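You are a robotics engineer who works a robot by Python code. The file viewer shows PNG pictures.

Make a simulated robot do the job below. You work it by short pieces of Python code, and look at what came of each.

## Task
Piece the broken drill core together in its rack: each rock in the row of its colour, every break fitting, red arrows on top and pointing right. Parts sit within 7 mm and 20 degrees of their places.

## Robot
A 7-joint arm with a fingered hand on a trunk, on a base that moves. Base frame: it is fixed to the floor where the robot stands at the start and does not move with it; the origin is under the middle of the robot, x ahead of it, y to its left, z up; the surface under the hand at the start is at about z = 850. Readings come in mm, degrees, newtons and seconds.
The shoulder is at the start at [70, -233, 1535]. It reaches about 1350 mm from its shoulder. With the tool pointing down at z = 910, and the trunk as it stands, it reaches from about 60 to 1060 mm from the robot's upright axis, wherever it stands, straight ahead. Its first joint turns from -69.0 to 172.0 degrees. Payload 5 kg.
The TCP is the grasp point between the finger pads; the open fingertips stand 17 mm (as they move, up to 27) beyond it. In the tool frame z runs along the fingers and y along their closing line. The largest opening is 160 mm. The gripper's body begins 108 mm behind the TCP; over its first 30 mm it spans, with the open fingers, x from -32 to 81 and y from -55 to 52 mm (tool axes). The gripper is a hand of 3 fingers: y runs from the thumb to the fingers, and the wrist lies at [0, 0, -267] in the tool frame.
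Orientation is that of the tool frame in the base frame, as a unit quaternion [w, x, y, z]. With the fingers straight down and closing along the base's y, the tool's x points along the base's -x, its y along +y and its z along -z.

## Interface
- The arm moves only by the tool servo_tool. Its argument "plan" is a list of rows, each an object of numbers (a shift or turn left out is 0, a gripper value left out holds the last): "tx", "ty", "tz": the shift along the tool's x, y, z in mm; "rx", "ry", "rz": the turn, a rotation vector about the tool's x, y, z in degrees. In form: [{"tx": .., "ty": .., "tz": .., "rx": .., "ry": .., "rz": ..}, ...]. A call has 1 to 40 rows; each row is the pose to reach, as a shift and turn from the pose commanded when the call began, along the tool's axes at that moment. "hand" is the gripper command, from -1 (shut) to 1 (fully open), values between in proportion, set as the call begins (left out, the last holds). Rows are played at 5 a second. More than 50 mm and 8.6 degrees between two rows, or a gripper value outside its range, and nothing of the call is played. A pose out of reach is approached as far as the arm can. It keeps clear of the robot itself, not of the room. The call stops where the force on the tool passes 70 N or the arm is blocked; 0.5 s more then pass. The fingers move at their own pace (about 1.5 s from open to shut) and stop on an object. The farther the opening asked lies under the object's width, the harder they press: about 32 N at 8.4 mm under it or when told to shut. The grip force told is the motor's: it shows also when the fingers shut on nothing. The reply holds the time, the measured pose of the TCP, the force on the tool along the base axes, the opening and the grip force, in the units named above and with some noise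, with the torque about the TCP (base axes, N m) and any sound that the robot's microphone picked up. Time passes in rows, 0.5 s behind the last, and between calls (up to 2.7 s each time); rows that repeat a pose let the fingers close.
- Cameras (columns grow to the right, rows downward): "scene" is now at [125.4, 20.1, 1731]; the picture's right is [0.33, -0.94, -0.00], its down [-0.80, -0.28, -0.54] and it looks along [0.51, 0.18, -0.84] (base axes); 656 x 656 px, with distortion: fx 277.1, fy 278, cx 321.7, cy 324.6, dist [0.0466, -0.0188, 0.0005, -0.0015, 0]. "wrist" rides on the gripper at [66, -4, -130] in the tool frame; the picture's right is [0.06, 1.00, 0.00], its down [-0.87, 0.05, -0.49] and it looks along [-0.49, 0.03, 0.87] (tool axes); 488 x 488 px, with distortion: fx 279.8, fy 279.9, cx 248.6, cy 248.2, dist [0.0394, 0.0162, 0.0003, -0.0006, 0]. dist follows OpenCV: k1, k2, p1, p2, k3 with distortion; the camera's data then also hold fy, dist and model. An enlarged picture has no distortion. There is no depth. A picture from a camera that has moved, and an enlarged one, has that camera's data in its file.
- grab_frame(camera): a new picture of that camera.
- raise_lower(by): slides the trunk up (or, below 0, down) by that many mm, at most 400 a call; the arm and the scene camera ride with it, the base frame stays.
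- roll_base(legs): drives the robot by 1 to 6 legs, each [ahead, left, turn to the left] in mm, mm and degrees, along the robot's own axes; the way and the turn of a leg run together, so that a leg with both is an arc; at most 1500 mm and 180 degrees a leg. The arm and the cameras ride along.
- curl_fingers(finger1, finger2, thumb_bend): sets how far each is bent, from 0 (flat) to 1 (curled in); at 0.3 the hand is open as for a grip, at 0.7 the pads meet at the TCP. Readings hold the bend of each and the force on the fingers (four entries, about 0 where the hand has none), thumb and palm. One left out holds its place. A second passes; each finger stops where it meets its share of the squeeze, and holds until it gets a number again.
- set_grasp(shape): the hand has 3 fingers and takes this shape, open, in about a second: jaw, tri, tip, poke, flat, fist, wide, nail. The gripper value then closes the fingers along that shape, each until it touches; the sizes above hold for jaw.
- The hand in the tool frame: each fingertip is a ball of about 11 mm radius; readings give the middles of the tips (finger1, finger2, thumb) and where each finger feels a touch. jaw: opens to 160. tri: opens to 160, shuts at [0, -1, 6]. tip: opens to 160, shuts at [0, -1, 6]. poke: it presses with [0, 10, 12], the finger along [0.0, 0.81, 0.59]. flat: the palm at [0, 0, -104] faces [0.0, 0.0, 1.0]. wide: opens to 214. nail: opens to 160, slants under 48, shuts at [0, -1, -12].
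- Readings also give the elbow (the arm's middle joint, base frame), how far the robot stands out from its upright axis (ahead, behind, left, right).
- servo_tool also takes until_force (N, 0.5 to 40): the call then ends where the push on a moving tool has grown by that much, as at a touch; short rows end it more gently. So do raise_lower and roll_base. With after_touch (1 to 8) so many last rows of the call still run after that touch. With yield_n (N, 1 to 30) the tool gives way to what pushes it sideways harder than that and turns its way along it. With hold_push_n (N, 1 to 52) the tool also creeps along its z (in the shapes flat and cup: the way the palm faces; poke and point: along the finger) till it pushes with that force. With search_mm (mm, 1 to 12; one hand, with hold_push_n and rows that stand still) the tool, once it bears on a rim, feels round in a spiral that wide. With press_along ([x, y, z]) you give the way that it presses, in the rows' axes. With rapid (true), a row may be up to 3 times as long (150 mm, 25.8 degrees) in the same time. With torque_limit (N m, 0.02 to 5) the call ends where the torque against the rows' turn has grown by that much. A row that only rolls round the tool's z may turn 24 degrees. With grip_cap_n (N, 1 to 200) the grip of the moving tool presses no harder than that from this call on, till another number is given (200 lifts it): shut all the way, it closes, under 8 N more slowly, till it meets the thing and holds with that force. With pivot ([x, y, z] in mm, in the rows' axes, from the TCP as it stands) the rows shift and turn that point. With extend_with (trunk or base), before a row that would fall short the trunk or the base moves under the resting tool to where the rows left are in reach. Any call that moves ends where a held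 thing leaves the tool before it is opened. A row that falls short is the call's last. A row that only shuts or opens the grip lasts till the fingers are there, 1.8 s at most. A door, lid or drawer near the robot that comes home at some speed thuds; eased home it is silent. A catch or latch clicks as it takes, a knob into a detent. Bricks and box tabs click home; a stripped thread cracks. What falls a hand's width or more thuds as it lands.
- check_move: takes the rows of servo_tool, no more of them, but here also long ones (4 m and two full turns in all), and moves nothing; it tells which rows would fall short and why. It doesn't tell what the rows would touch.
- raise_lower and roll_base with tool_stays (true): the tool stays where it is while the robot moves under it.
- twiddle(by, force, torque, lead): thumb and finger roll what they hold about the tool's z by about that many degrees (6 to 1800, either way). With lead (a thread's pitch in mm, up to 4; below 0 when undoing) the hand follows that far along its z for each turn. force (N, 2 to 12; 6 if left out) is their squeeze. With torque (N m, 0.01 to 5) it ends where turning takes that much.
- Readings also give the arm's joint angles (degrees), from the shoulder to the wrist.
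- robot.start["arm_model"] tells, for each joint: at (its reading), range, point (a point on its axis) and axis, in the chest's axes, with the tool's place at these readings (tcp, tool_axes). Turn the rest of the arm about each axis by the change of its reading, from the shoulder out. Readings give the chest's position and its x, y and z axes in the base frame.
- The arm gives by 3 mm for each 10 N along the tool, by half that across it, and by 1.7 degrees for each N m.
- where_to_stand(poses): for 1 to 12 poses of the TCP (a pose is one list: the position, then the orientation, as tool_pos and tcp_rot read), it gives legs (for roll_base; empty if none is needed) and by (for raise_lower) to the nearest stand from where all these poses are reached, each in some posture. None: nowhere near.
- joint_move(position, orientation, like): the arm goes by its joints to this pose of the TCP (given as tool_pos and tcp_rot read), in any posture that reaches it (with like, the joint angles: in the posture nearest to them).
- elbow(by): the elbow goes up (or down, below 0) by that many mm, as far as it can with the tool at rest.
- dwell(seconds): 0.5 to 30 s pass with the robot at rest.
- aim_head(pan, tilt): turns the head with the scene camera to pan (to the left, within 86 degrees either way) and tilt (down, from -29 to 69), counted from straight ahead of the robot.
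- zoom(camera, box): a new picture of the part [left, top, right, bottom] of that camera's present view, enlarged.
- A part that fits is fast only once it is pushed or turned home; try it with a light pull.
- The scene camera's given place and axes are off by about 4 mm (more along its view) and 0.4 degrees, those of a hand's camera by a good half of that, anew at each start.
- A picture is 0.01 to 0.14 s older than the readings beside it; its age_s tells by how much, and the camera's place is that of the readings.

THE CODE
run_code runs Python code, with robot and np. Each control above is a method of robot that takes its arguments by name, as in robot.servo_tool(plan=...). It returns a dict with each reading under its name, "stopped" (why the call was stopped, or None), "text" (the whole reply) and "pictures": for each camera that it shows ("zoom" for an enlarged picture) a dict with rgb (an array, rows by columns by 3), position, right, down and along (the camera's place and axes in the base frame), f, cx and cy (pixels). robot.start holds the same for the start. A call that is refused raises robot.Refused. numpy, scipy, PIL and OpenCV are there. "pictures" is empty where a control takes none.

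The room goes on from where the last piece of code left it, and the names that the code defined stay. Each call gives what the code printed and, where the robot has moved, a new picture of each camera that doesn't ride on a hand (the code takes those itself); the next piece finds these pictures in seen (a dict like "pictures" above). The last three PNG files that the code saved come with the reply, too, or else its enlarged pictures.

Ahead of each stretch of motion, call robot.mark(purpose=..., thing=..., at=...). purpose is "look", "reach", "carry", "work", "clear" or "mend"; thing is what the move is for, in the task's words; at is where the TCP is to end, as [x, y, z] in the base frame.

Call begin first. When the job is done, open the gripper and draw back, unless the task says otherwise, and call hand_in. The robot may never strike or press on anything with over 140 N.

Request:
begin()

```text
The code runs in /workdir/runs/start0.
time_s: 0.0
tool_pos: [956.6, -76.5, 1061.0]
tcp_rot: [-0.001, 0.0, 1.0, 0.001]
ft_force: [-1.0, -1.2, 0.1]
torque: [-0.06, 0.03, 0.01]
width: 160.1
grasp_force: 0.1
shape: jaw
bend: [0.3, 0.3, 0.3]
finger forces: [0.1, 0.0, 0.0, 0.0, 0.0, 0.0]
fingertips: [[15.0, 90.3, 6.8], [-15.8, 90.2, 7.5], [0.1, -91.8, 4.9]]
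joint angles: [42.6, -5.8, -10.1, 72.1, 5.9, -114.8, -84.0]
elbow: [476.6, -165.8, 1145.8]
trunk travel left (down, up): [-925.0, 15.0]
robot x, y, heading: [1.2, 2.1, 0.1]
stands out: [1011.0, 280.0, 280.0, 312.0]
chest position: [7.1, -3.0, 1534.0]
chest axes: [[1.0, 0.0, -0.0051], [0.0, 1.0, 0.0018], [0.0051, -0.0018, 1.0]]
head pan, tilt: [19.2, 57.2]
at 0 s; pictures: scene
```

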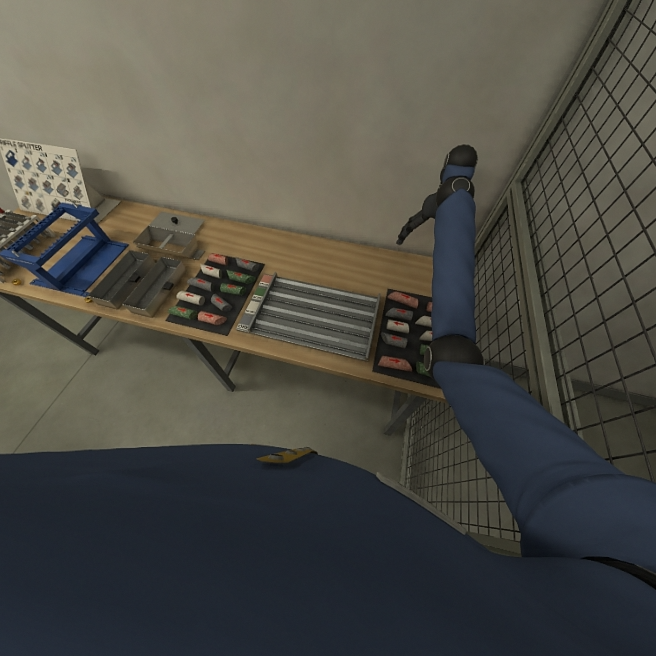

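```python
import numpy as np, cv2
from PIL import Image
print(robot.start.keys())
for k,v in robot.start.items():
    if k not in('pictures','text'): print(k, v)
P=robot.start['pictures']['scene']
print({k:v for k,v in P.items() if k!='rgb'})
def save(p,name):
    Image.fromarray(np.asarray(p['rgb']).astype(np.uint8)).save(name)
Z={}
Z['L']=robot.zoom(camera='scene',box=[160,235,270,345])['pictures']['zoom']
Z['M']=robot.zoom(camera='scene',box=[230,240,390,400])['pictures']['zoom']
Z['R']=robot.zoom(camera='scene',box=[355,280,465,390])['pictures']['zoom']
for k in Z: save(Z[k],f'z{k}.png'); print(Z[k]['rgb'].shape,{a:b for a,b in Z[k].items() if a!='rgb'})
```

```text
dict_keys(['stopped', 'text', 'time_s', 'tool_pos', 'tcp_rot', 'ft_force', 'torque', 'width', 'grasp_force', 'shape', 'bend', 'finger forces', 'fingertips', 'joint angles', 'elbow', 'trunk travel left (down, up)', 'robot x, y, heading', 'stands out', 'chest position', 'chest axes', 'head pan, tilt', 'pictures', 'arm_model'])
stopped None
time_s 0.0
tool_pos [956.6, -76.5, 1061.0]
tcp_rot [-0.001, 0.0, 1.0, 0.001]
ft_force [-1.0, -1.2, 0.1]
torque [-0.06, 0.03, 0.01]
width 160.1
grasp_force 0.1
shape jaw
bend [0.3, 0.3, 0.3]
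finger forces [0.1, 0.0, 0.0, 0.0, 0.0, 0.0]
fingertips [[15.0, 90.3, 6.8], [-15.8, 90.2, 7.5], [0.1, -91.8, 4.9]]
joint angles [42.6, -5.8, -10.1, 72.1, 5.9, -114.8, -84.0]
elbow [476.6, -165.8, 1145.8]
trunk travel left (down, up) [-925.0, 15.0]
robot x, y, heading [1.2, 2.1, 0.1]
stands out [1011.0, 280.0, 280.0, 312.0]
chest position [7.1, -3.0, 1534.0]
chest axes [[1.0, 0.0, -0.0051], [0.0, 1.0, 0.0018], [0.0051, -0.0018, 1.0]]
head pan, tilt [19.2, 57.2]
arm_model {'at': [42.55, -5.84, -10.1, 72.12, 5.94, -114.83, -84.02], 'range': [[-66.0, 170.0], [-23.0, 147.0], [-147.0, 147.0], [2.0, 144.0], [-84.0, 84.0], [-115.0, 115.0], [-172.0, 172.0]], 'point': [[62.1, -142.6, 1.1], [62.1, -230.5, 1.3], [176.1, -213.6, -121.6], [468.8, -167.5, -382.7], [859.4, -81.9, -236.3], [944.1, -72.9, -196.0], [944.6, -73.0, -251.0]], 'axis': [[0.0, -1.0, 0.0018], [-0.7332, -0.0012, -0.6801], [0.6765, 0.1005, -0.7295], [0.1967, -0.9793, 0.0475], [0.426, 0.0417, -0.9038], [0.1043, -0.9945, 0.0033], [0.0092, -0.0023, -1.0]], 'slides': [False, False, False, False, False, False, False], 'tcp': [946.6, -73.5, -462.7], 'tool_axes': [[-1.0, -0.0002, -0.0092], [-0.0002, 1.0, -0.0023], [0.0092, -0.0023, -1.0]]}
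{'position': array([ 125.4,   20.1, 1731. ]), 'right': array([ 0.3288, -0.9444, -0.0033]), 'down': array([-0.7964, -0.2754, -0.5384]), 'along': array([ 0.5075,  0.1797, -0.8427]), 'f': 277.1, 'cx': 321.7, 'cy': 324.6, 'fy': 278.0, 'dist': array([ 0.0466, -0.0188,  0.0005, -0.0015,  0.    ]), 'model': 'radial', 'age_s': 0.046}
(656, 656, 3) {'position': array([ 125.4,   20.1, 1731. ]), 'right': array([ 0.3288, -0.9444, -0.0033]), 'down': array([-0.7964, -0.2754, -0.5384]), 'along': array([ 0.5075,  0.1797, -0.8427]), 'f': 1667.3, 'cx': 961.1, 'cy': 533.9, 'age_s': 0.046}
(656, 656, 3) {'position': array([ 125.4,   20.1, 1731. ]), 'right': array([ 0.3288, -0.9444, -0.0033]), 'down': array([-0.7964, -0.2754, -0.5384]), 'along': array([ 0.5075,  0.1797, -0.8427]), 'f': 1140.7, 'cx': 375.2, 'cy': 346.7, 'age_s': 0.046}
(656, 656, 3) {'position': array([ 125.4,   20.1, 1731. ]), 'right': array([ 0.3288, -0.9444, -0.0033]), 'down': array([-0.7964, -0.2754, -0.5384]), 'along': array([ 0.5075,  0.1797, -0.8427]), 'f': 1662.0, 'cx': -197.9, 'cy': 266.0, 'age_s': 0.046}
at 0 s; pictures: zL.png, zM.png, zR.png
```

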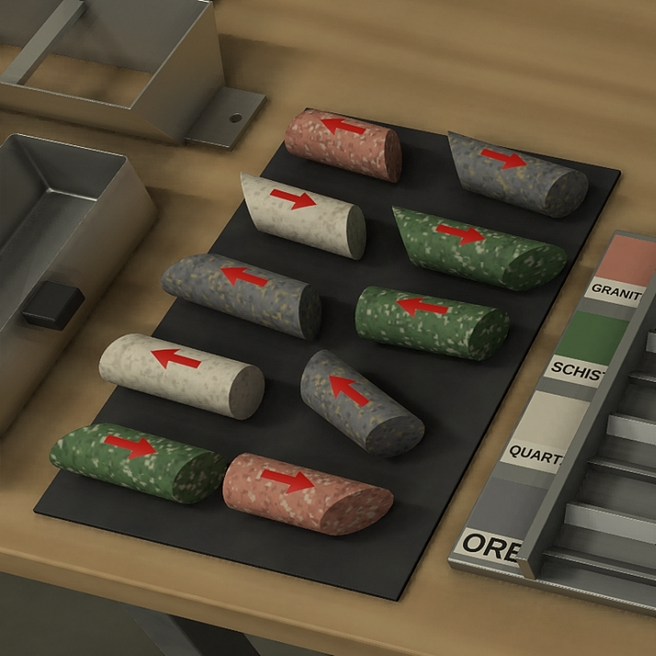

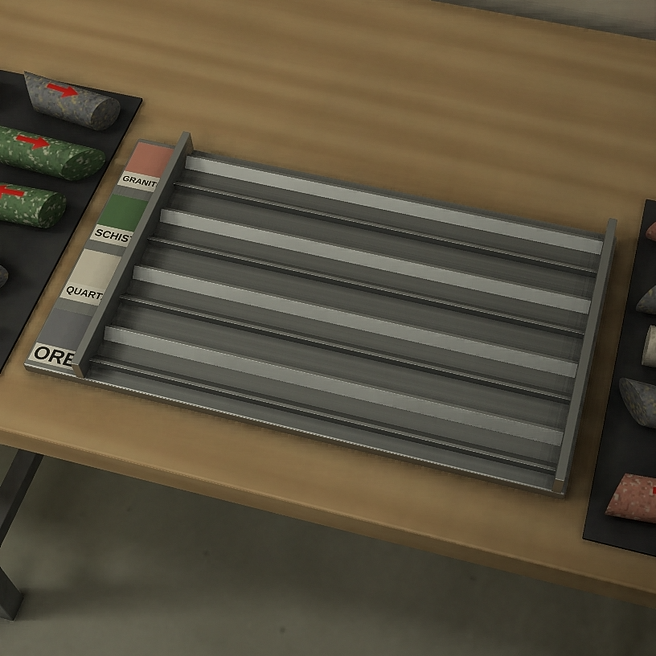

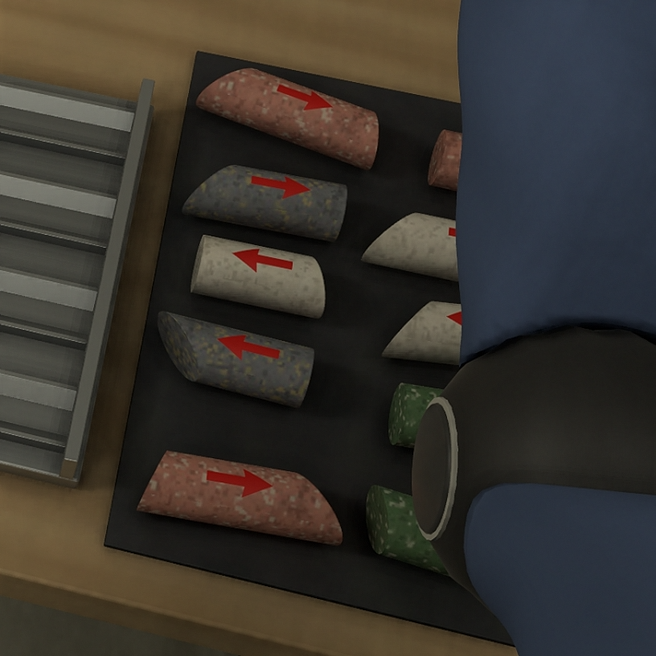

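```python
def ray(p,u,v):
    fx=p['f'];fy=p.get('fy',fx)
    if 'dist' in p and p['dist'] is not None:
        K=np.array([[fx,0,p['cx']],[0,fy,p['cy']],[0,0,1]],float)
        xy=cv2.undistortPoints(np.array([[[u,v]]],float),K,np.array(p['dist'],float))[0,0]
    else: xy=np.array([(u-p['cx'])/fx,(v-p['cy'])/fy])
    d=xy[0]*np.array(p['right'])+xy[1]*np.array(p['down'])+np.array(p['along'])
    return d/np.linalg.norm(d)
def hit(p,u,v,z):
    d=ray(p,u,v);o=np.array(p['position'],float);return o+d*(z-o[2])/d[2]
def proj(p,X):
    X=np.atleast_2d(np.array(X,float))-np.array(p['position'])
    x=X@np.array(p['right']);y=X@np.array(p['down']);z=X@np.array(p['along'])
    x=x/z;y=y/z
    if 'dist' in p and p['dist'] is not None:
        k1,k2,p1,p2,k3=p['dist'];r2=x*x+y*y;f=1+k1*r2+k2*r2**2+k3*r2**3
        x,y=x*f+2*p1*x*y+p2*(r2+2*x*x),y*f+p1*(r2+2*y*y)+2*p2*x*y
    return np.stack([p['f']*x+p['cx'],p.get('fy',p['f'])*y+p['cy']],-1)
for n,k,pts in [('matL','L',[(306,108),(621,170),(399,600),(34,512)]),('rack','M',[(25,368),(565,495),(138,141),(612,221)]),('matR','R',[(197,51),(105,546),(515,645)])]:
    print(n,[hit(Z[k],u,v,852).round(0) for u,v in pts])
W0=robot.grab_frame(camera='wrist')['pictures']['wrist'];save(W0,'w0.png')
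print({a:b for a,b in W0.items() if a!='rgb'})
```

```text
matL [array([852., 796., 852.]), array([871., 545., 852.]), array([497., 516., 852.]), array([479., 767., 852.])]
rack [array([530., 499., 852.]), array([567.,   7., 852.]), array([813., 522., 852.]), array([869.,  36., 852.])]
matR [array([908.,  10., 852.]), array([533., -16., 852.]), array([ 550., -242.,  852.])]
{'position': array([ 892.3,  -81.1, 1191.2]), 'right': array([-6.26e-02,  9.98e-01,  7.00e-04]), 'down': array([0.8691, 0.0541, 0.4917]), 'along': array([ 0.4906,  0.0314, -0.8708]), 'f': 279.8, 'cx': 248.6, 'cy': 248.2, 'fy': 279.9, 'dist': array([ 0.0394,  0.0162,  0.0003, -0.0006,  0.    ]), 'model': 'radial', 'age_s': 0.044}
at 0 s; pictures: w0.png
```

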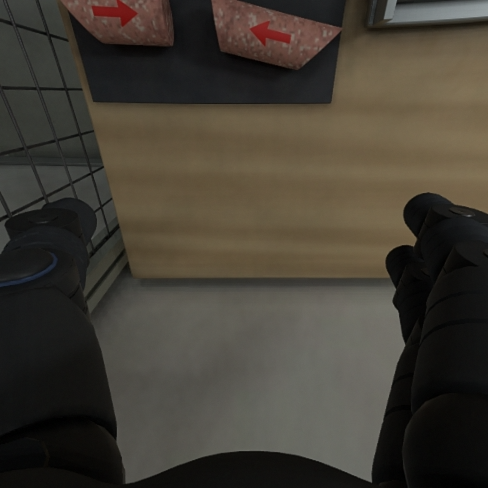

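```python
Z['L1']=robot.zoom(camera='scene',box=[195,245,265,315])['pictures']['zoom']
Z['L2']=robot.zoom(camera='scene',box=[165,272,237,344])['pictures']['zoom']
Z['R1']=robot.zoom(camera='scene',box=[372,285,442,355])['pictures']['zoom']
for k in ['L1','L2','R1']:
    Image.fromarray(Z[k]['rgb']).resize((1100,1100),Image.LANCZOS).save(f'z{k}.png')
```

```text
at 0 s; pictures: zL1.png, zL2.png, zR1.png
```

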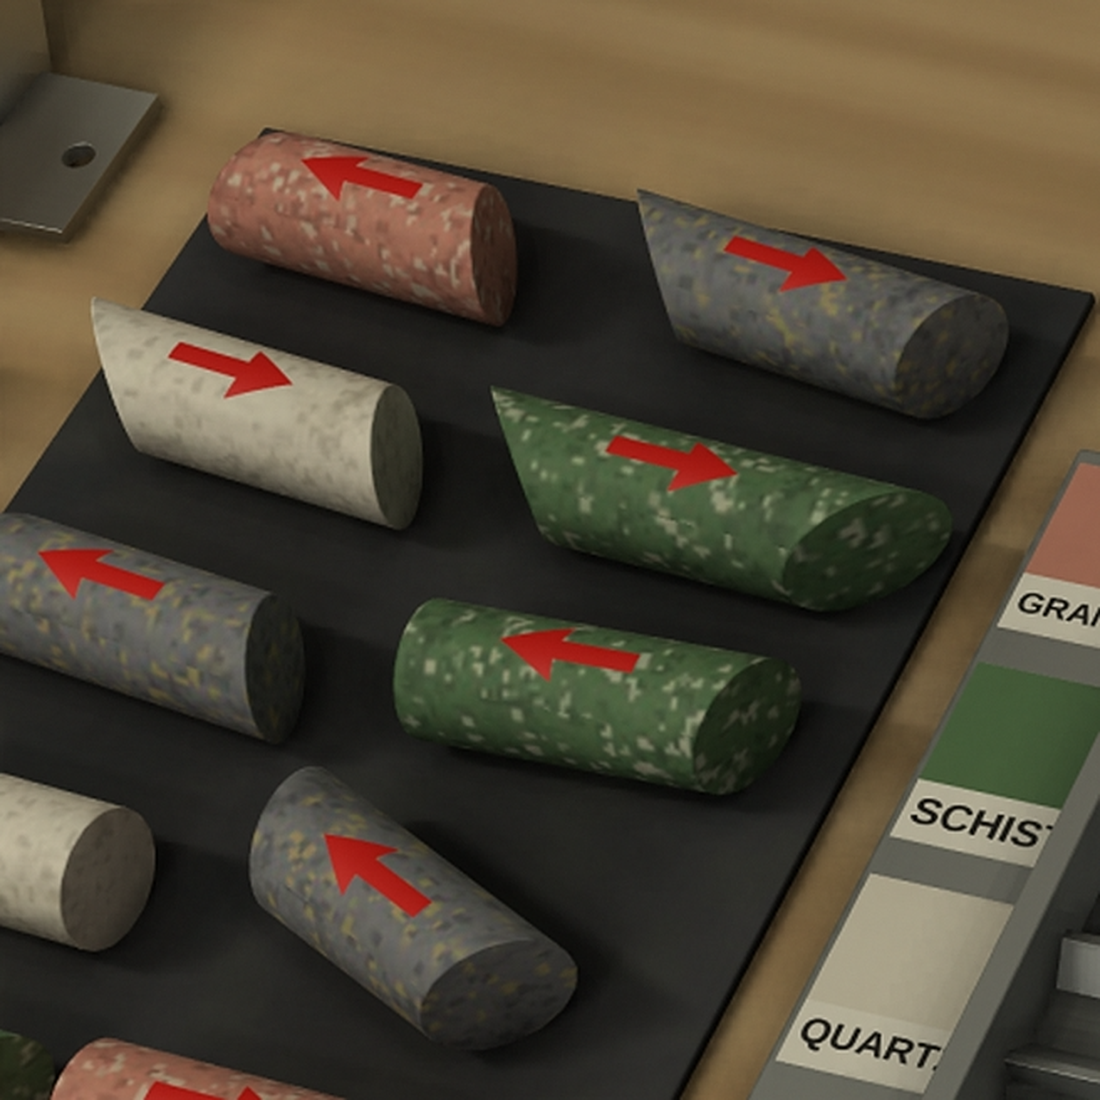

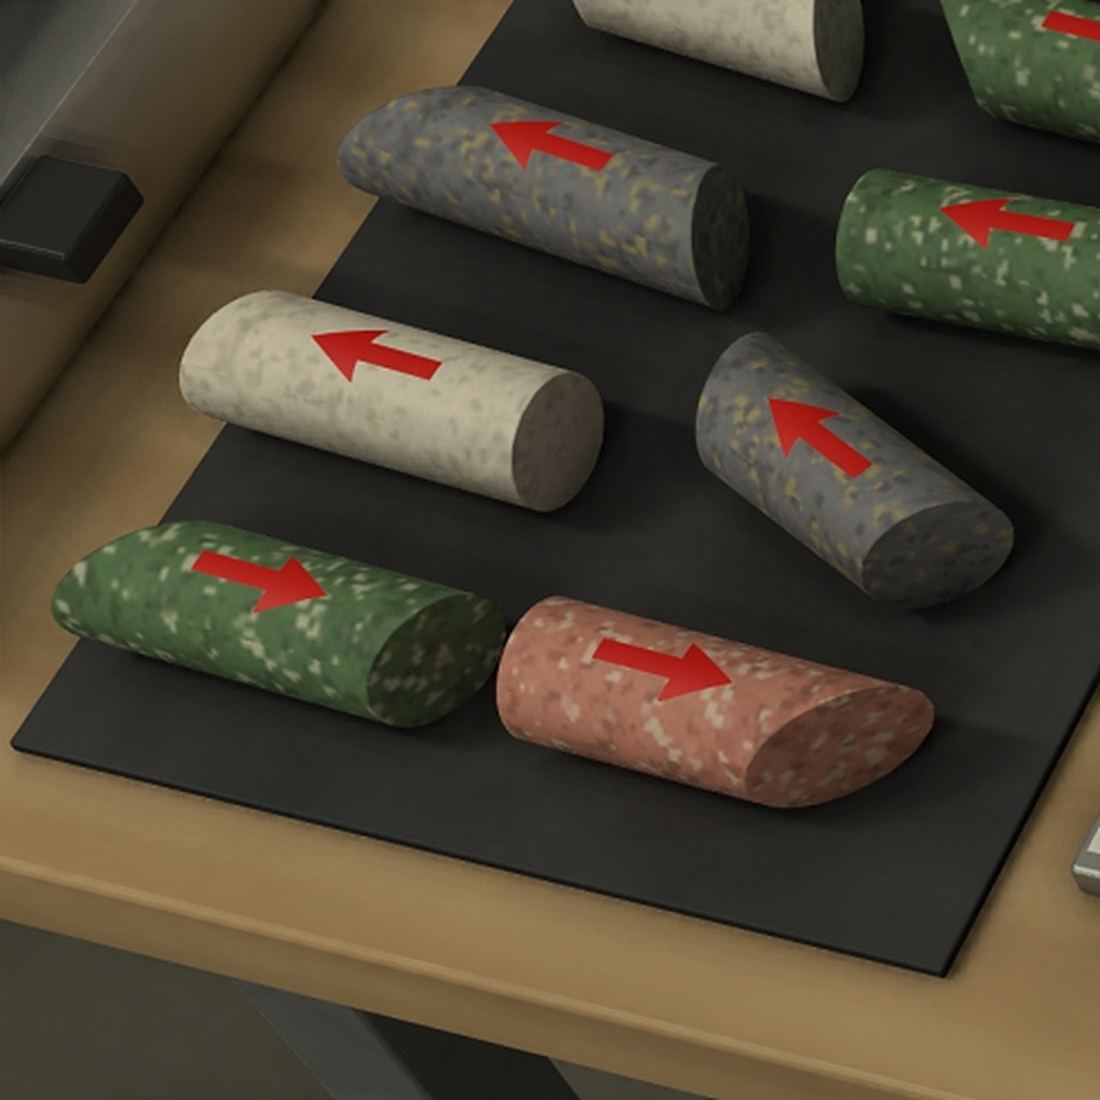

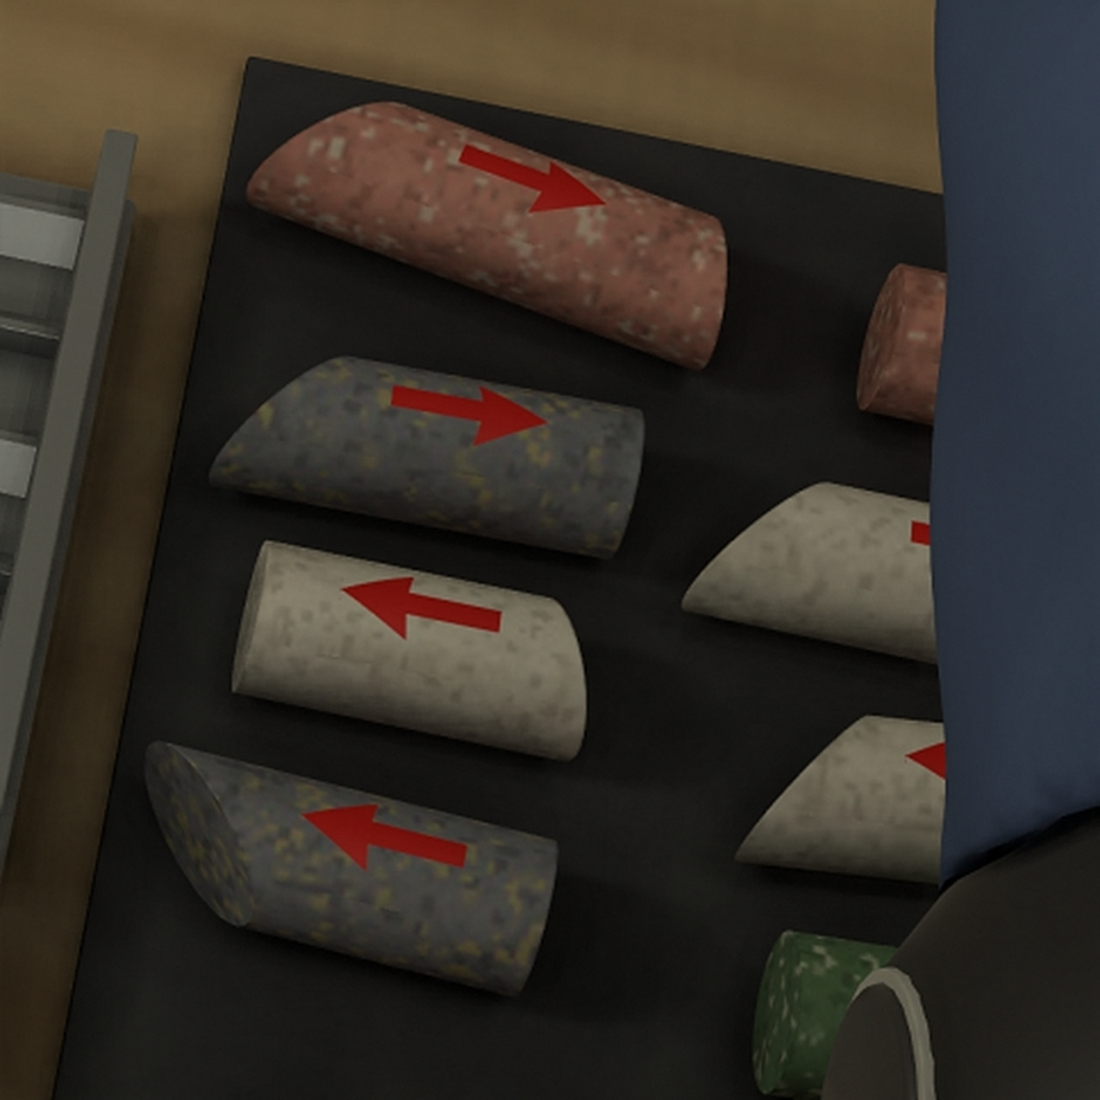

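```python
def zavg(cam,box,n=3):
    ps=[robot.zoom(camera=cam,box=box)['pictures']['zoom'] for _ in range(n)]
    p=dict(ps[0]);p['rgb']=np.mean([q['rgb'].astype(float) for q in ps],0);return p
def topview(p,x0,x1,y0,y1,z,s=3):
    # image: up = +x, left = +y
    xs=np.arange(x1,x0,-1/s);ys=np.arange(y1,y0,-1/s)
    X,Y=np.meshgrid(xs,ys,indexing='ij')
    uv=proj(p,np.stack([X.ravel(),Y.ravel(),np.full(X.size,z)],1)).reshape(X.shape+(2,)).astype(np.float32)
    return cv2.remap(np.asarray(p['rgb']).astype(np.float32),uv[...,0],uv[...,1],cv2.INTER_CUBIC)
S0={'L':zavg('scene',[160,235,270,345]),'R':zavg('scene',[355,280,465,390]),'M1':zavg('scene',[228,255,338,365]),'M2':zavg('scene',[295,270,405,380])}
def sv(a,name,g=1.0):
    Image.fromarray(np.clip(255*(np.clip(a,0,255)/255)**g,0,255).astype(np.uint8)).save(name)
sv(topview(S0['L'],470,890,500,830,872),'tL.png',0.7)
sv(topview(S0['R'],520,930,-280,30,872),'tR.png',0.7)
a=zavg('scene',[232,300,272,340]);b=zavg('scene',[345,325,385,365])
sv(np.hstack([a['rgb'],b['rgb']]),'rk.png',0.7)
```

```text
at 0 s; pictures: tL.png, tR.png, rk.png
```

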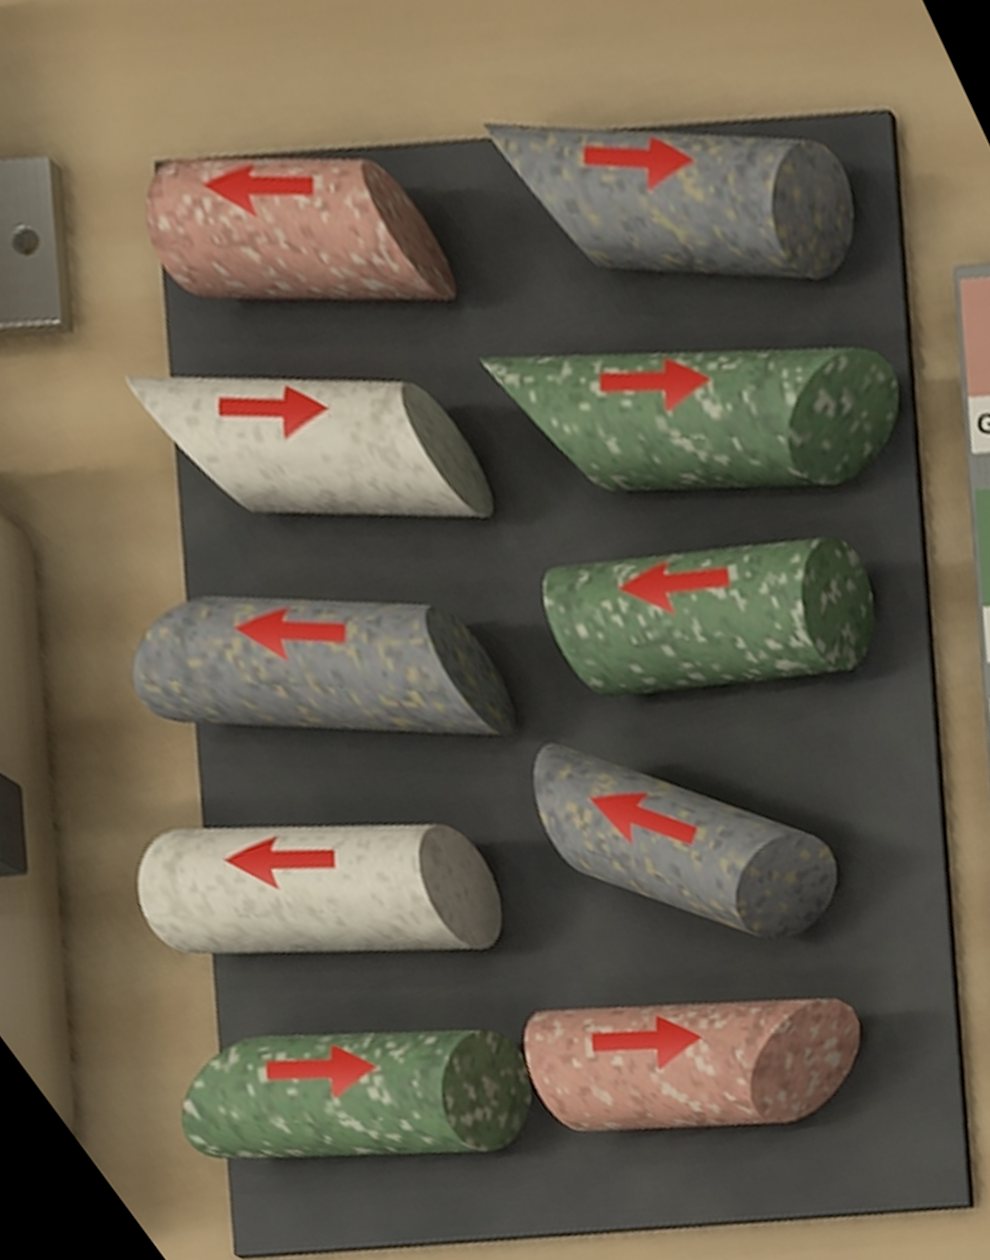

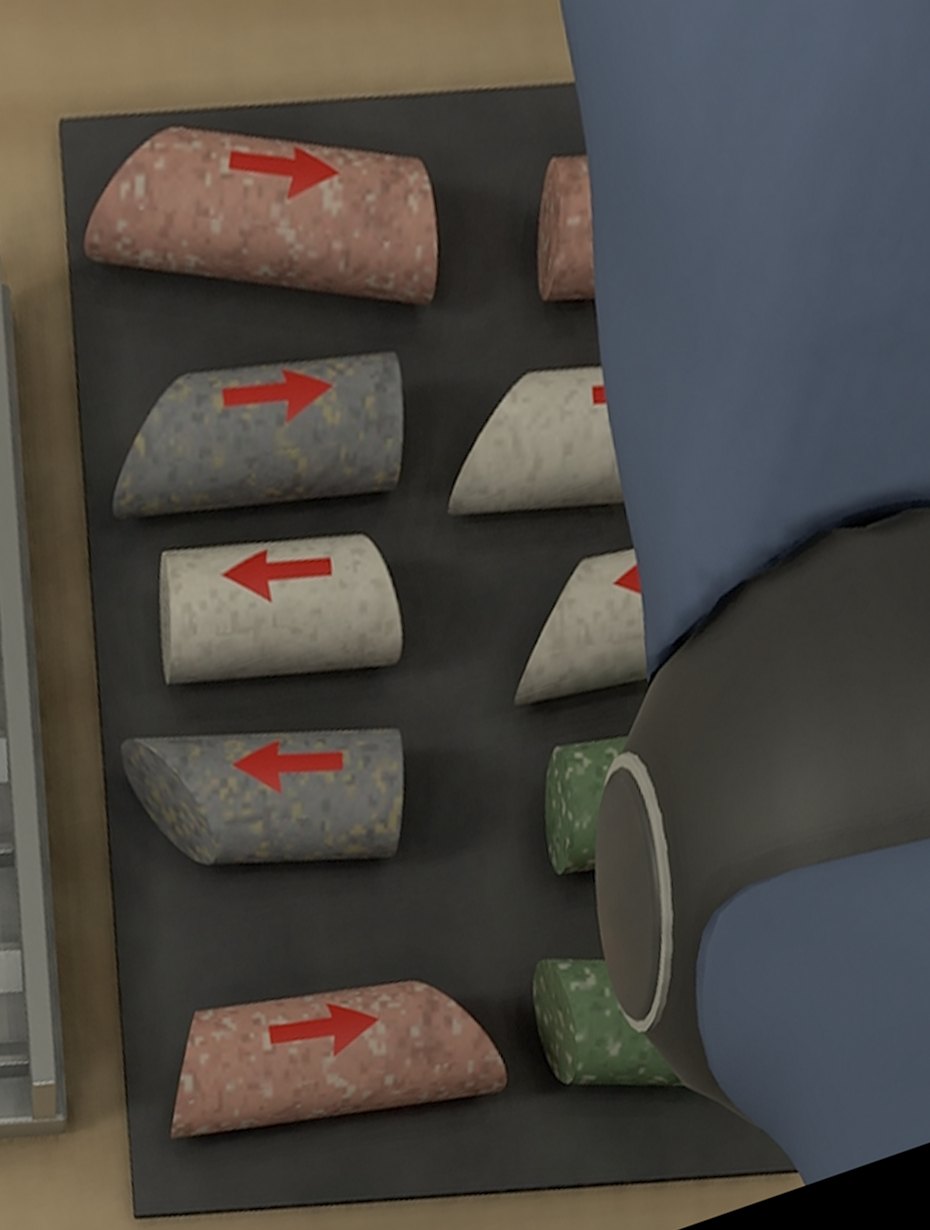

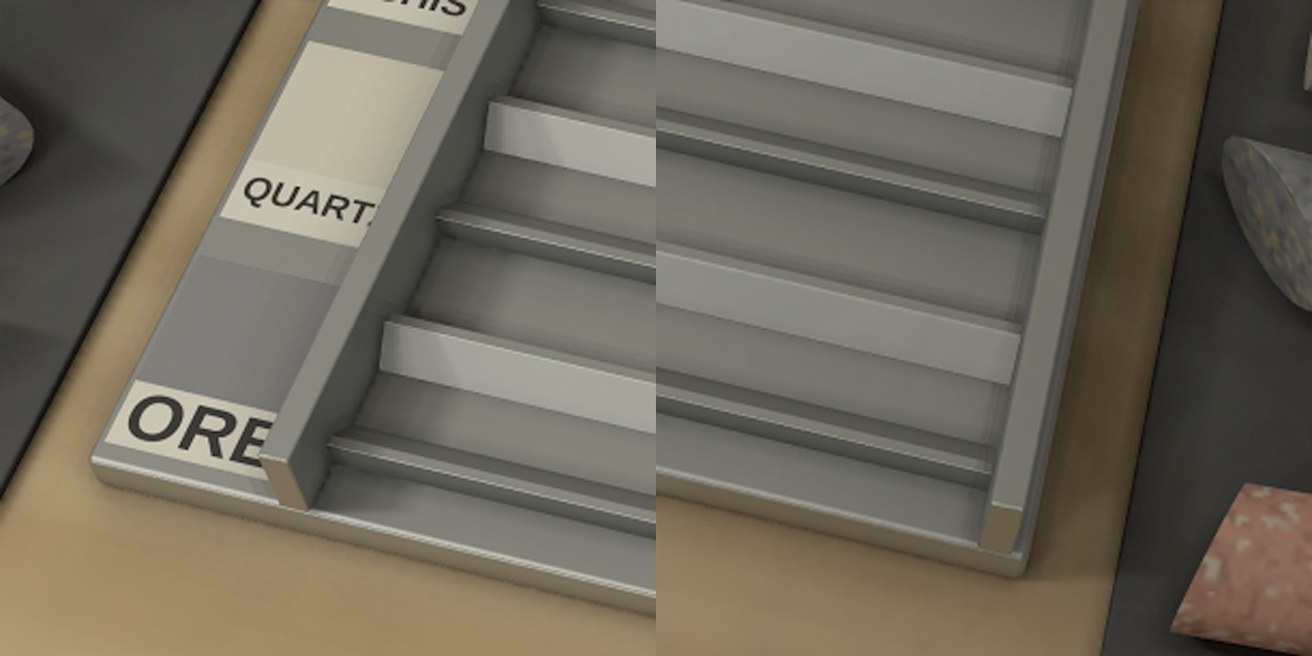

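```python
from scipy import ndimage as ndi, optimize as opt
def redmask(img):
    a=np.asarray(img,float);R,G,B=a[...,0],a[...,1],a[...,2]
    return (R>70)&(R>2.6*G)&(R>2.6*B)
def arrows(p,z,minpx=150):
    m=ndi.binary_opening(redmask(p['rgb']),iterations=1)
    lab,n=ndi.label(m);out=[]
    for i in range(1,n+1):
        v,u=np.nonzero(lab==i)
        if len(u)<minpx: continue
        P=np.array([hit(p,a,b,z)[:2] for a,b in zip(u[::2],v[::2])])
        c=P.mean(0);w,V=np.linalg.eigh(np.cov((P-c).T));d=V[:,1]
        s=(P-c)@d;t=(P-c)@np.array([-d[1],d[0]])
        if np.mean(s[np.abs(t)>0.7*np.abs(t).max()])<0: d=-d;s=-s
        mid=c+d*(s.max()+s.min())/2
        out.append(dict(c=mid,yaw=np.degrees(np.arctan2(d[1],d[0])),len=s.max()-s.min(),n=len(u)))
    return out
AL=arrows(S0['L'],890);AR=arrows(S0['R'],890)
for a in AL+AR: print(a['c'].round(1),round(a['yaw'],1),round(a['len'],1),a['n'])
# piece model: x,y,zc,yaw,r,s0(tail),a0,b0,s1(head),a1,b1  (a,b = slopes in degrees; a: towards arrow's left)
TH=np.linspace(0,2*np.pi,72,endpoint=False)
def frame(q):
    y=np.radians(q[3]);d=np.array([np.cos(y),np.sin(y),0]);l=np.array([-np.sin(y),np.cos(y),0]);return np.array(q[:3],float),d,l,np.array([0,0,1.])
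def rim(q,e,th=TH):
    c,d,l,u=frame(q);r=q[4];s,a,b=q[5+3*e:8+3*e]
    v=r*np.cos(th);w=r*np.sin(th);ss=s+v*np.tan(np.radians(a))+w*np.tan(np.radians(b))
    return c+np.outer(ss,d)+np.outer(v,l)+np.outer(w,u)
def edges(p,q,nside=24):
    """visible edge samples: list of (uv, normal, tag) tag 0 tail rim,1 head rim,2 side"""
    c,d,l,u=frame(q);o=np.array(p['position'],float);r=q[4]
    U=[];N=[];T=[]
    for e in (0,1):
        R=rim(q,e);uv=proj(p,R);tn=np.roll(uv,-1,0)-np.roll(uv,1,0);tn/=np.linalg.norm(tn,axis=1)[:,None]+1e-9
        s,a,b=q[5+3*e:8+3*e];nf=(d-np.tan(np.radians(a))*l-np.tan(np.radians(b))*u)*(1 if e else -1)
        ns=np.outer(np.cos(TH),l)+np.outer(np.sin(TH),u)
        vs=np.einsum('ij,ij->i',ns,o-R)>0;vf=((o-R)@nf)>0
        k=vs|vf
        U.append(uv[k]);N.append(np.stack([-tn[k,1],tn[k,0]],1));T.append(np.full(k.sum(),e))
    oc=o-c;pv,pw=oc@l,oc@u;D=np.hypot(pv,pw);t0=np.arctan2(pw,pv);dt=np.arccos(r/D)
    for t in (t0-dt,t0+dt):
        A=rim(q,0,np.array([t]))[0];B=rim(q,1,np.array([t]))[0]
        uv=proj(p,A+np.outer(np.linspace(0.04,0.96,nside),B-A));tn=uv[-1]-uv[0];tn/=np.linalg.norm(tn)
        U.append(uv);N.append(np.tile([-tn[1],tn[0]],(nside,1)));T.append(np.full(nside,2))
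    return np.vstack(U),np.vstack(N),np.concatenate(T)
def prep(p,sig):
    a=np.log(np.asarray(p['rgb'],float)+12)
    gx=np.stack([ndi.gaussian_filter(a[...,i],sig,order=(0,1)) for i in range(3)],-1)*sig
    gy=np.stack([ndi.gaussian_filter(a[...,i],sig,order=(1,0)) for i in range(3)],-1)*sig
    return gx.astype(np.float32),gy.astype(np.float32)
def samp(G,uv):
    return np.stack([ndi.map_coordinates(G[...,i],[uv[:,1],uv[:,0]],order=1,cval=0) for i in range(3)],-1)
def escore(p,G,q,tags=None):
    U,N,T=edges(p,q)
    g=np.linalg.norm(samp(G[0],U)*N[:,:1]+samp(G[1],U)*N[:,1:],axis=1)
    g=np.sqrt(g)
    if tags is not None: return g[np.isin(T,tags)].mean()
    return g[T==0].mean()+g[T==1].mean()+g[T==2].mean()
def draw(p,qs,name,scale=2,g=0.7):
    im=np.clip(255*(np.clip(np.asarray(p['rgb'],float),0,255)/255)**g,0,255).astype(np.uint8)
    im=cv2.resize(im,None,fx=scale,fy=scale,interpolation=cv2.INTER_CUBIC)
    for k,q in qs.items():
        U,N,T=edges(p,q)
        for u in U:
            if abs(u).max()<5000: cv2.circle(im,(int(round((u[0]+.5)*scale-.5)),int(round((u[1]+.5)*scale-.5))),1,(0,255,255),-1)
        c=proj(p,q[:3])[0]*scale
        if abs(c).max()<5000: cv2.putText(im,k,(int(c[0])-15,int(c[1])+12),0,0.7,(255,255,0),2)
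    Image.fromarray(im).save(name)
def fit0(p,a,zc=871,r=19):
    G2=prep(p,2.0);G1=prep(p,1.0)
    q=np.array([a['c'][0],a['c'][1],zc,a['yaw'],r,-40,0,0,40,0,0],float)
    best=(-1,None)
    for dv in np.arange(-4,4.1,1):
        for dy in (-3,-1.5,0,1.5,3):
            t=q.copy();t[3]+=dy;t[:3]+=frame(q)[2]*dv;t[5]=-25;t[8]=25;s=escore(p,G2,t,[2])
            if s>best[0]:best=(s,t)
    q=best[1]
    for e in (0,1):
        best=(-1,None)
        for s in np.arange(28,54,1.5):
            for an in np.arange(-50,51,5):
                t=q.copy();t[5+3*e]=s*(1 if e else -1);t[6+3*e]=an;sc=escore(p,G2,t,[e])
                if sc>best[0]:best=(sc,t)
        q=best[1]
    for G in (G2,G1):
        def mk(x):
            t=q.copy();t[:3]+=frame(q)[2]*x[0];t[3]+=x[1];t[4]+=x[2];t[5]+=x[3];t[6]+=2*x[4];t[8]+=x[5];t[9]+=2*x[6];t[7]+=2*x[7];t[10]+=2*x[8];return t
        res=opt.minimize(lambda x:-escore(p,G,mk(x)),np.zeros(9),method='Nelder-Mead',options=dict(initial_simplex=np.vstack([np.zeros(9),np.eye(9)*0.8]),maxfev=700,xatol=0.02,fatol=1e-4))
        q=mk(res.x)
    return q
import time;t0=time.time()
Q0={}
for i,a in enumerate(AL): Q0[f'a{i}']=fit0(S0['L'],a)
print(time.time()-t0)
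for k,q in Q0.items(): print(k,q.round(1),round(q[8]-q[5],1))
draw(S0['L'],Q0,'fL.png')
```

```text
[813.  728.2] 91.1 33.5 326
[822.2 605.5] -94.0 33.9 348
[740.7 724.8] -92.3 33.2 341
[749.4 600.4] -89.8 33.3 367
[667.9 717.7] 88.6 33.7 393
[683.7 592.1] 97.2 32.8 401
[593.3 721. ] 91.9 33.2 412
[607.  602.9] 70.6 34.1 465
[525.2 709.1] -88.6 33.2 473
[534.5 602.7] -88.4 34.4 527
[858.5 -62.3] -98.9 34.0 480
[784.8 -60.4] -85.2 34.5 513
[726.7 -61.2] 95.9 32.7 531
[664.  -64.4] 93.0 34.4 629
[577.7 -75.4] -82.7 34.7 746
22.93961238861084
a0 [815.6 728.3 871.   90.2  19.2 -33.  -20.6  -1.   30.   33.1   8.1] 63.0
a1 [825.3 605.3 871.  -89.5  18.9 -43.  -34.4  -4.7  45.6  13.7  -2.9] 88.6
a2 [ 7.417e+02  7.248e+02  8.710e+02 -9.100e+01  1.810e+01 -4.230e+01
 -3.980e+01 -7.000e-01  4.320e+01 -1.950e+01 -1.000e-01] 85.5
a3 [748.7 600.4 871.  -88.1  19.4 -47.1 -39.4  -3.   50.9  37.8   1.7] 98.0
a4 [669.  717.7 871.   87.9  18.1 -26.8 -13.4  -5.6  43.3  43.8   7.3] 70.1
a5 [682.8 592.  871.   96.   19.7 -41.4  16.9  -1.4  40.8   0.    8.3] 82.1
a6 [ 5.943e+02  7.210e+02  8.710e+02  9.090e+01  1.810e+01 -4.380e+01
 -1.000e-01 -3.000e-01  4.660e+01  2.100e+01 -1.000e-01] 90.5
a7 [ 6.075e+02  6.028e+02  8.710e+02  7.030e+01  1.810e+01 -3.640e+01
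  1.980e+01 -5.000e-01  3.980e+01 -2.080e+01 -1.700e+00] 76.2
a8 [ 5.257e+02  7.091e+02  8.710e+02 -8.820e+01  1.810e+01 -3.050e+01
 -3.180e+01  2.500e+00  4.080e+01  2.190e+01  1.000e-01] 71.3
a9 [ 5.352e+02  6.027e+02  8.710e+02 -8.760e+01  1.810e+01 -4.050e+01
  2.000e-01  1.900e+00  4.050e+01  3.960e+01  3.000e-01] 81.1
at 0 s; pictures: fL.png
```

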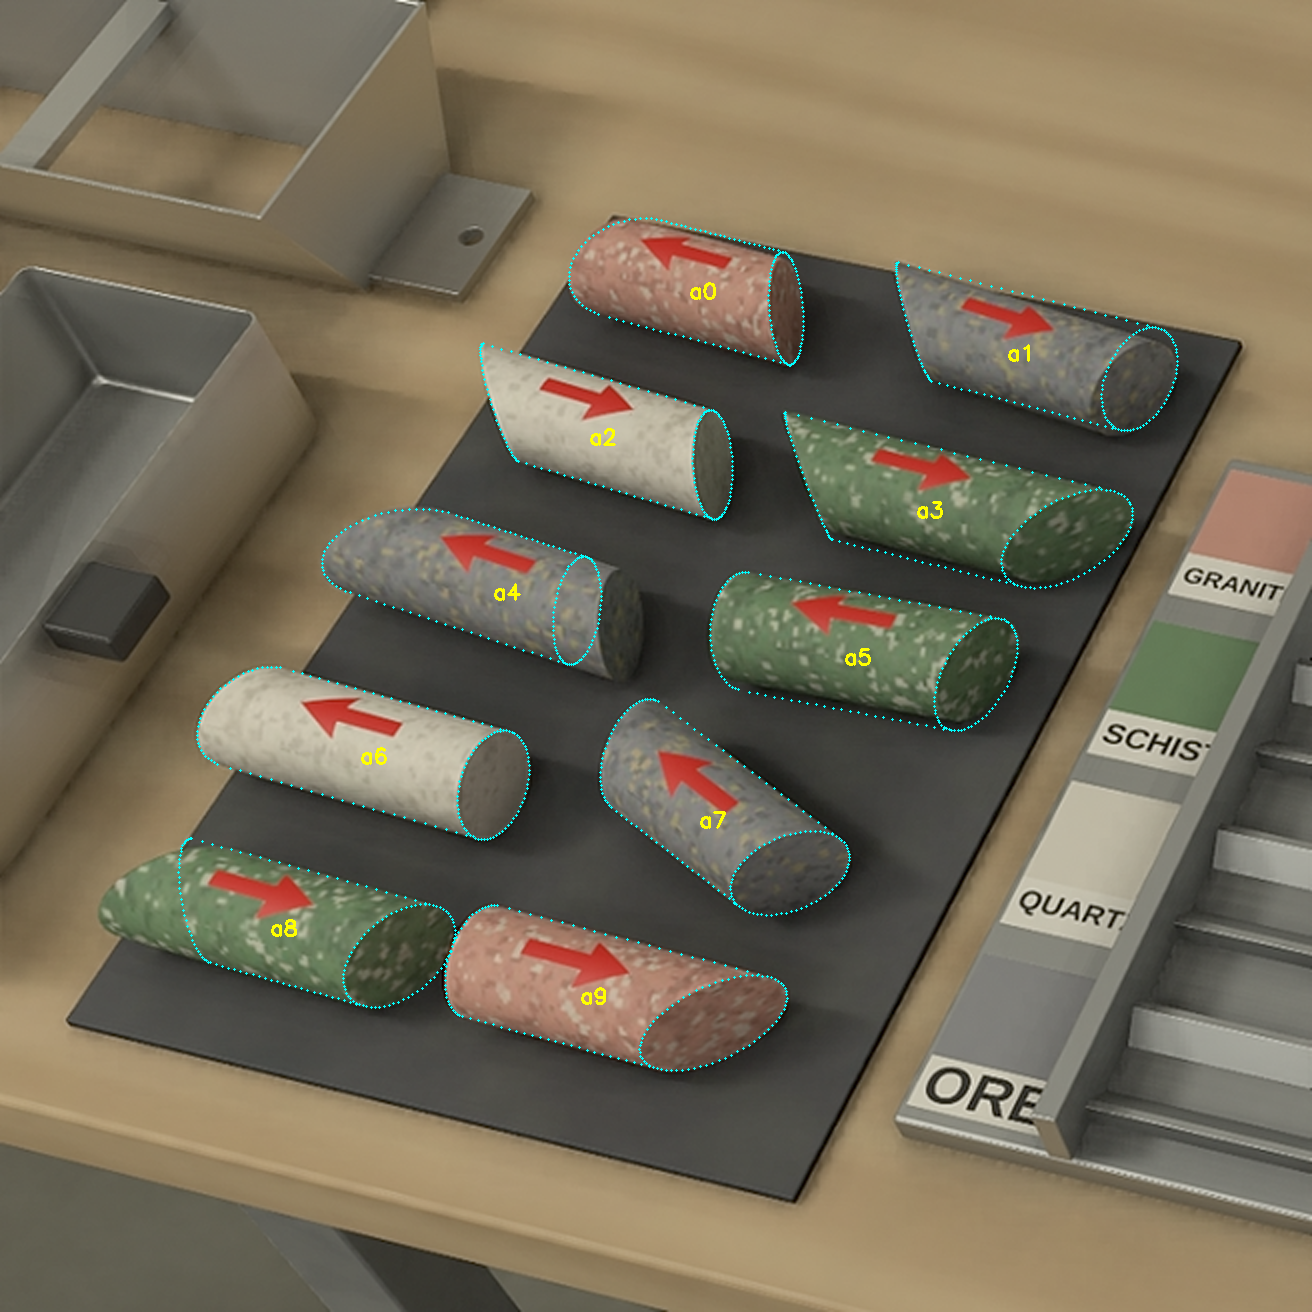

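```python
np.set_printoptions(suppress=True,linewidth=160)
def prep(p,sig):
    a=np.sqrt(np.asarray(p['rgb'],float)+5)
    gx=np.stack([ndi.gaussian_filter(a[...,i],sig,order=(0,1)) for i in range(3)],-1)*sig
    gy=np.stack([ndi.gaussian_filter(a[...,i],sig,order=(1,0)) for i in range(3)],-1)*sig
    return gx.astype(np.float32),gy.astype(np.float32)
def recenter(q):
    q=q.copy();m=(q[5]+q[8])/2;q[:3]+=frame(q)[1]*m;q[5]-=m;q[8]-=m;return q
def refine(p,G,q,free_ang=False,step=0.7):
    n=6 if free_ang else 4
    def mk(x):
        t=q.copy();t[:3]+=frame(q)[2]*x[0];t[3]+=x[1];t[5]+=x[2];t[8]+=x[3]
        if free_ang: t[6]+=2*x[4];t[9]+=2*x[5]
        return t
    res=opt.minimize(lambda x:-escore(p,G,mk(x)),np.zeros(n),method='Nelder-Mead',options=dict(initial_simplex=np.vstack([np.zeros(n),np.eye(n)*step]),maxfev=400,xatol=0.02,fatol=1e-4))
    return mk(res.x)
def fit1(p,a,Gs,zc=871,r=18):
    G2,G1=Gs
    q=np.array([a['c'][0],a['c'][1],zc,a['yaw'],r,-30,0,0,30,0,0],float)
    best=(-1,None)
    for dv in np.arange(-2,2.1,0.5):
        for dy in np.arange(-2.5,2.6,0.5):
            t=q.copy();t[3]+=dy;t[:3]+=frame(q)[2]*dv;s=escore(p,G1,t,[2])
            if s>best[0]:best=(s,t)
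    q=best[1];ss=np.arange(30,54,1.0);ans=[-40,-20,0,20,40]
    SC=np.zeros((2,len(ss),5))
    for e in (0,1):
        for i,s in enumerate(ss):
            for j,an in enumerate(ans):
                t=q.copy();t[5+3*e]=s*(1 if e else -1);t[6+3*e]=an;SC[e,i,j]=escore(p,G2,t,[e])
    best=(-1,)
    for i in range(len(ss)):
        for k in range(max(0,i-5),min(len(ss),i+6)):
            s=SC[0,i].max()+SC[1,k].max()
            if s>best[0]:best=(s,i,k)
    _,i,k=best;q[5]=-ss[i];q[6]=ans[SC[0,i].argmax()];q[8]=ss[k];q[9]=ans[SC[1,k].argmax()]
    q=refine(p,G2,q);q=refine(p,G1,q,step=0.4)
    qf=refine(p,G1,q,True,0.4)
    return recenter(q),qf
GL=(prep(S0['L'],1.8),prep(S0['L'],0.9));GR=(prep(S0['R'],1.8),prep(S0['R'],0.9))
namesL=['P1','O1','W1','G1','O2','G2','W2','O3','G3','P2'];namesR=['P3','O4','W3','O5','P4']
Q0={}
for p,Gs,A,nm in((S0['L'],GL,AL,namesL),(S0['R'],GR,AR,namesR)):
    for a,k in zip(A,nm):
        q,qf=fit1(p,a,Gs);Q0[k]=q
        print(k,q[:4].round(1),'L',round(q[8]-q[5],1),'tail',q[6],'head',q[9],'free',qf[[6,9]].round(1),'arrow off',round((a['c']-q[:2])@frame(q)[1][:2],1),round((a['c']-q[:2])@frame(q)[2][:2],1))
draw(S0['L'],{k:Q0[k] for k in namesL},'fL.png');draw(S0['R'],{k:Q0[k] for k in namesR},'fR.png')
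```

```text
P1 [814.3 729.7 871.   89.8] L 70.5 tail -20.0 head 20.0 free [-19.5  19.8] arrow off -1.4 1.2
O1 [823.3 605.1 871.  -93. ] L 90.9 tail -40.0 head 20.0 free [-39.7  20.2] arrow off -0.4 -1.2
W1 [741.7 724.5 871.  -91.2] L 85.8 tail -40.0 head -20.0 free [-40.1 -19.6] arrow off -0.3 -0.9
G1 [750.5 599.9 871.  -88.4] L 100.8 tail -40.0 head 40.0 free [-40.1  40.3] arrow off -0.5 -1.1
O2 [669.1 719.  871.   87.9] L 90.2 tail -20.0 head 40.0 free [-19.3  40. ] arrow off -1.3 1.1
G2 [684.8 594.  871.   95.9] L 85.8 tail 20.0 head 0.0 free [20.1  0.1] arrow off -1.7 1.3
W2 [594.2 722.6 871.   90.9] L 90.7 tail 0.0 head 20.0 free [ 0.  20.4] arrow off -1.5 1.0
O3 [608.  604.1 871.   70.2] L 75.8 tail 20.0 head -20.0 free [ 20.2 -20.4] arrow off -1.4 0.5
G3 [525.8 708.7 871.  -88.4] L 80.6 tail 40.0 head 20.0 free [40.5 21.9] arrow off -0.4 -0.6
P2 [535.2 602.5 871.  -87.4] L 80.7 tail 0.0 head 40.0 free [-0.  39.9] arrow off -0.2 -0.6
P3 [859.7 -63.1 871.  -97.4] L 96.0 tail 40.0 head -20.0 free [ 40.2 -20.4] arrow off -0.6 -1.3
O4 [786.1 -60.9 871.  -83.9] L 80.9 tail 40.0 head 0.0 free [40.3  0.1] arrow off -0.6 -1.2
W3 [727.7 -60.3 871.   94.8] L 70.8 tail -20.0 head 0.0 free [-19.9  -0.2] arrow off -0.8 1.0
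O5 [664.9 -63.9 871.   92.3] L 75.7 tail 0.0 head -40.0 free [ -0.2 -40.1] arrow off -0.5 1.0
P4 [578.5 -76.1 871.  -82. ] L 91.0 tail 20.0 head -40.0 free [ 20.  -40.2] arrow off -0.8 -0.7
at 0 s; pictures: fL.png, fR.png
```

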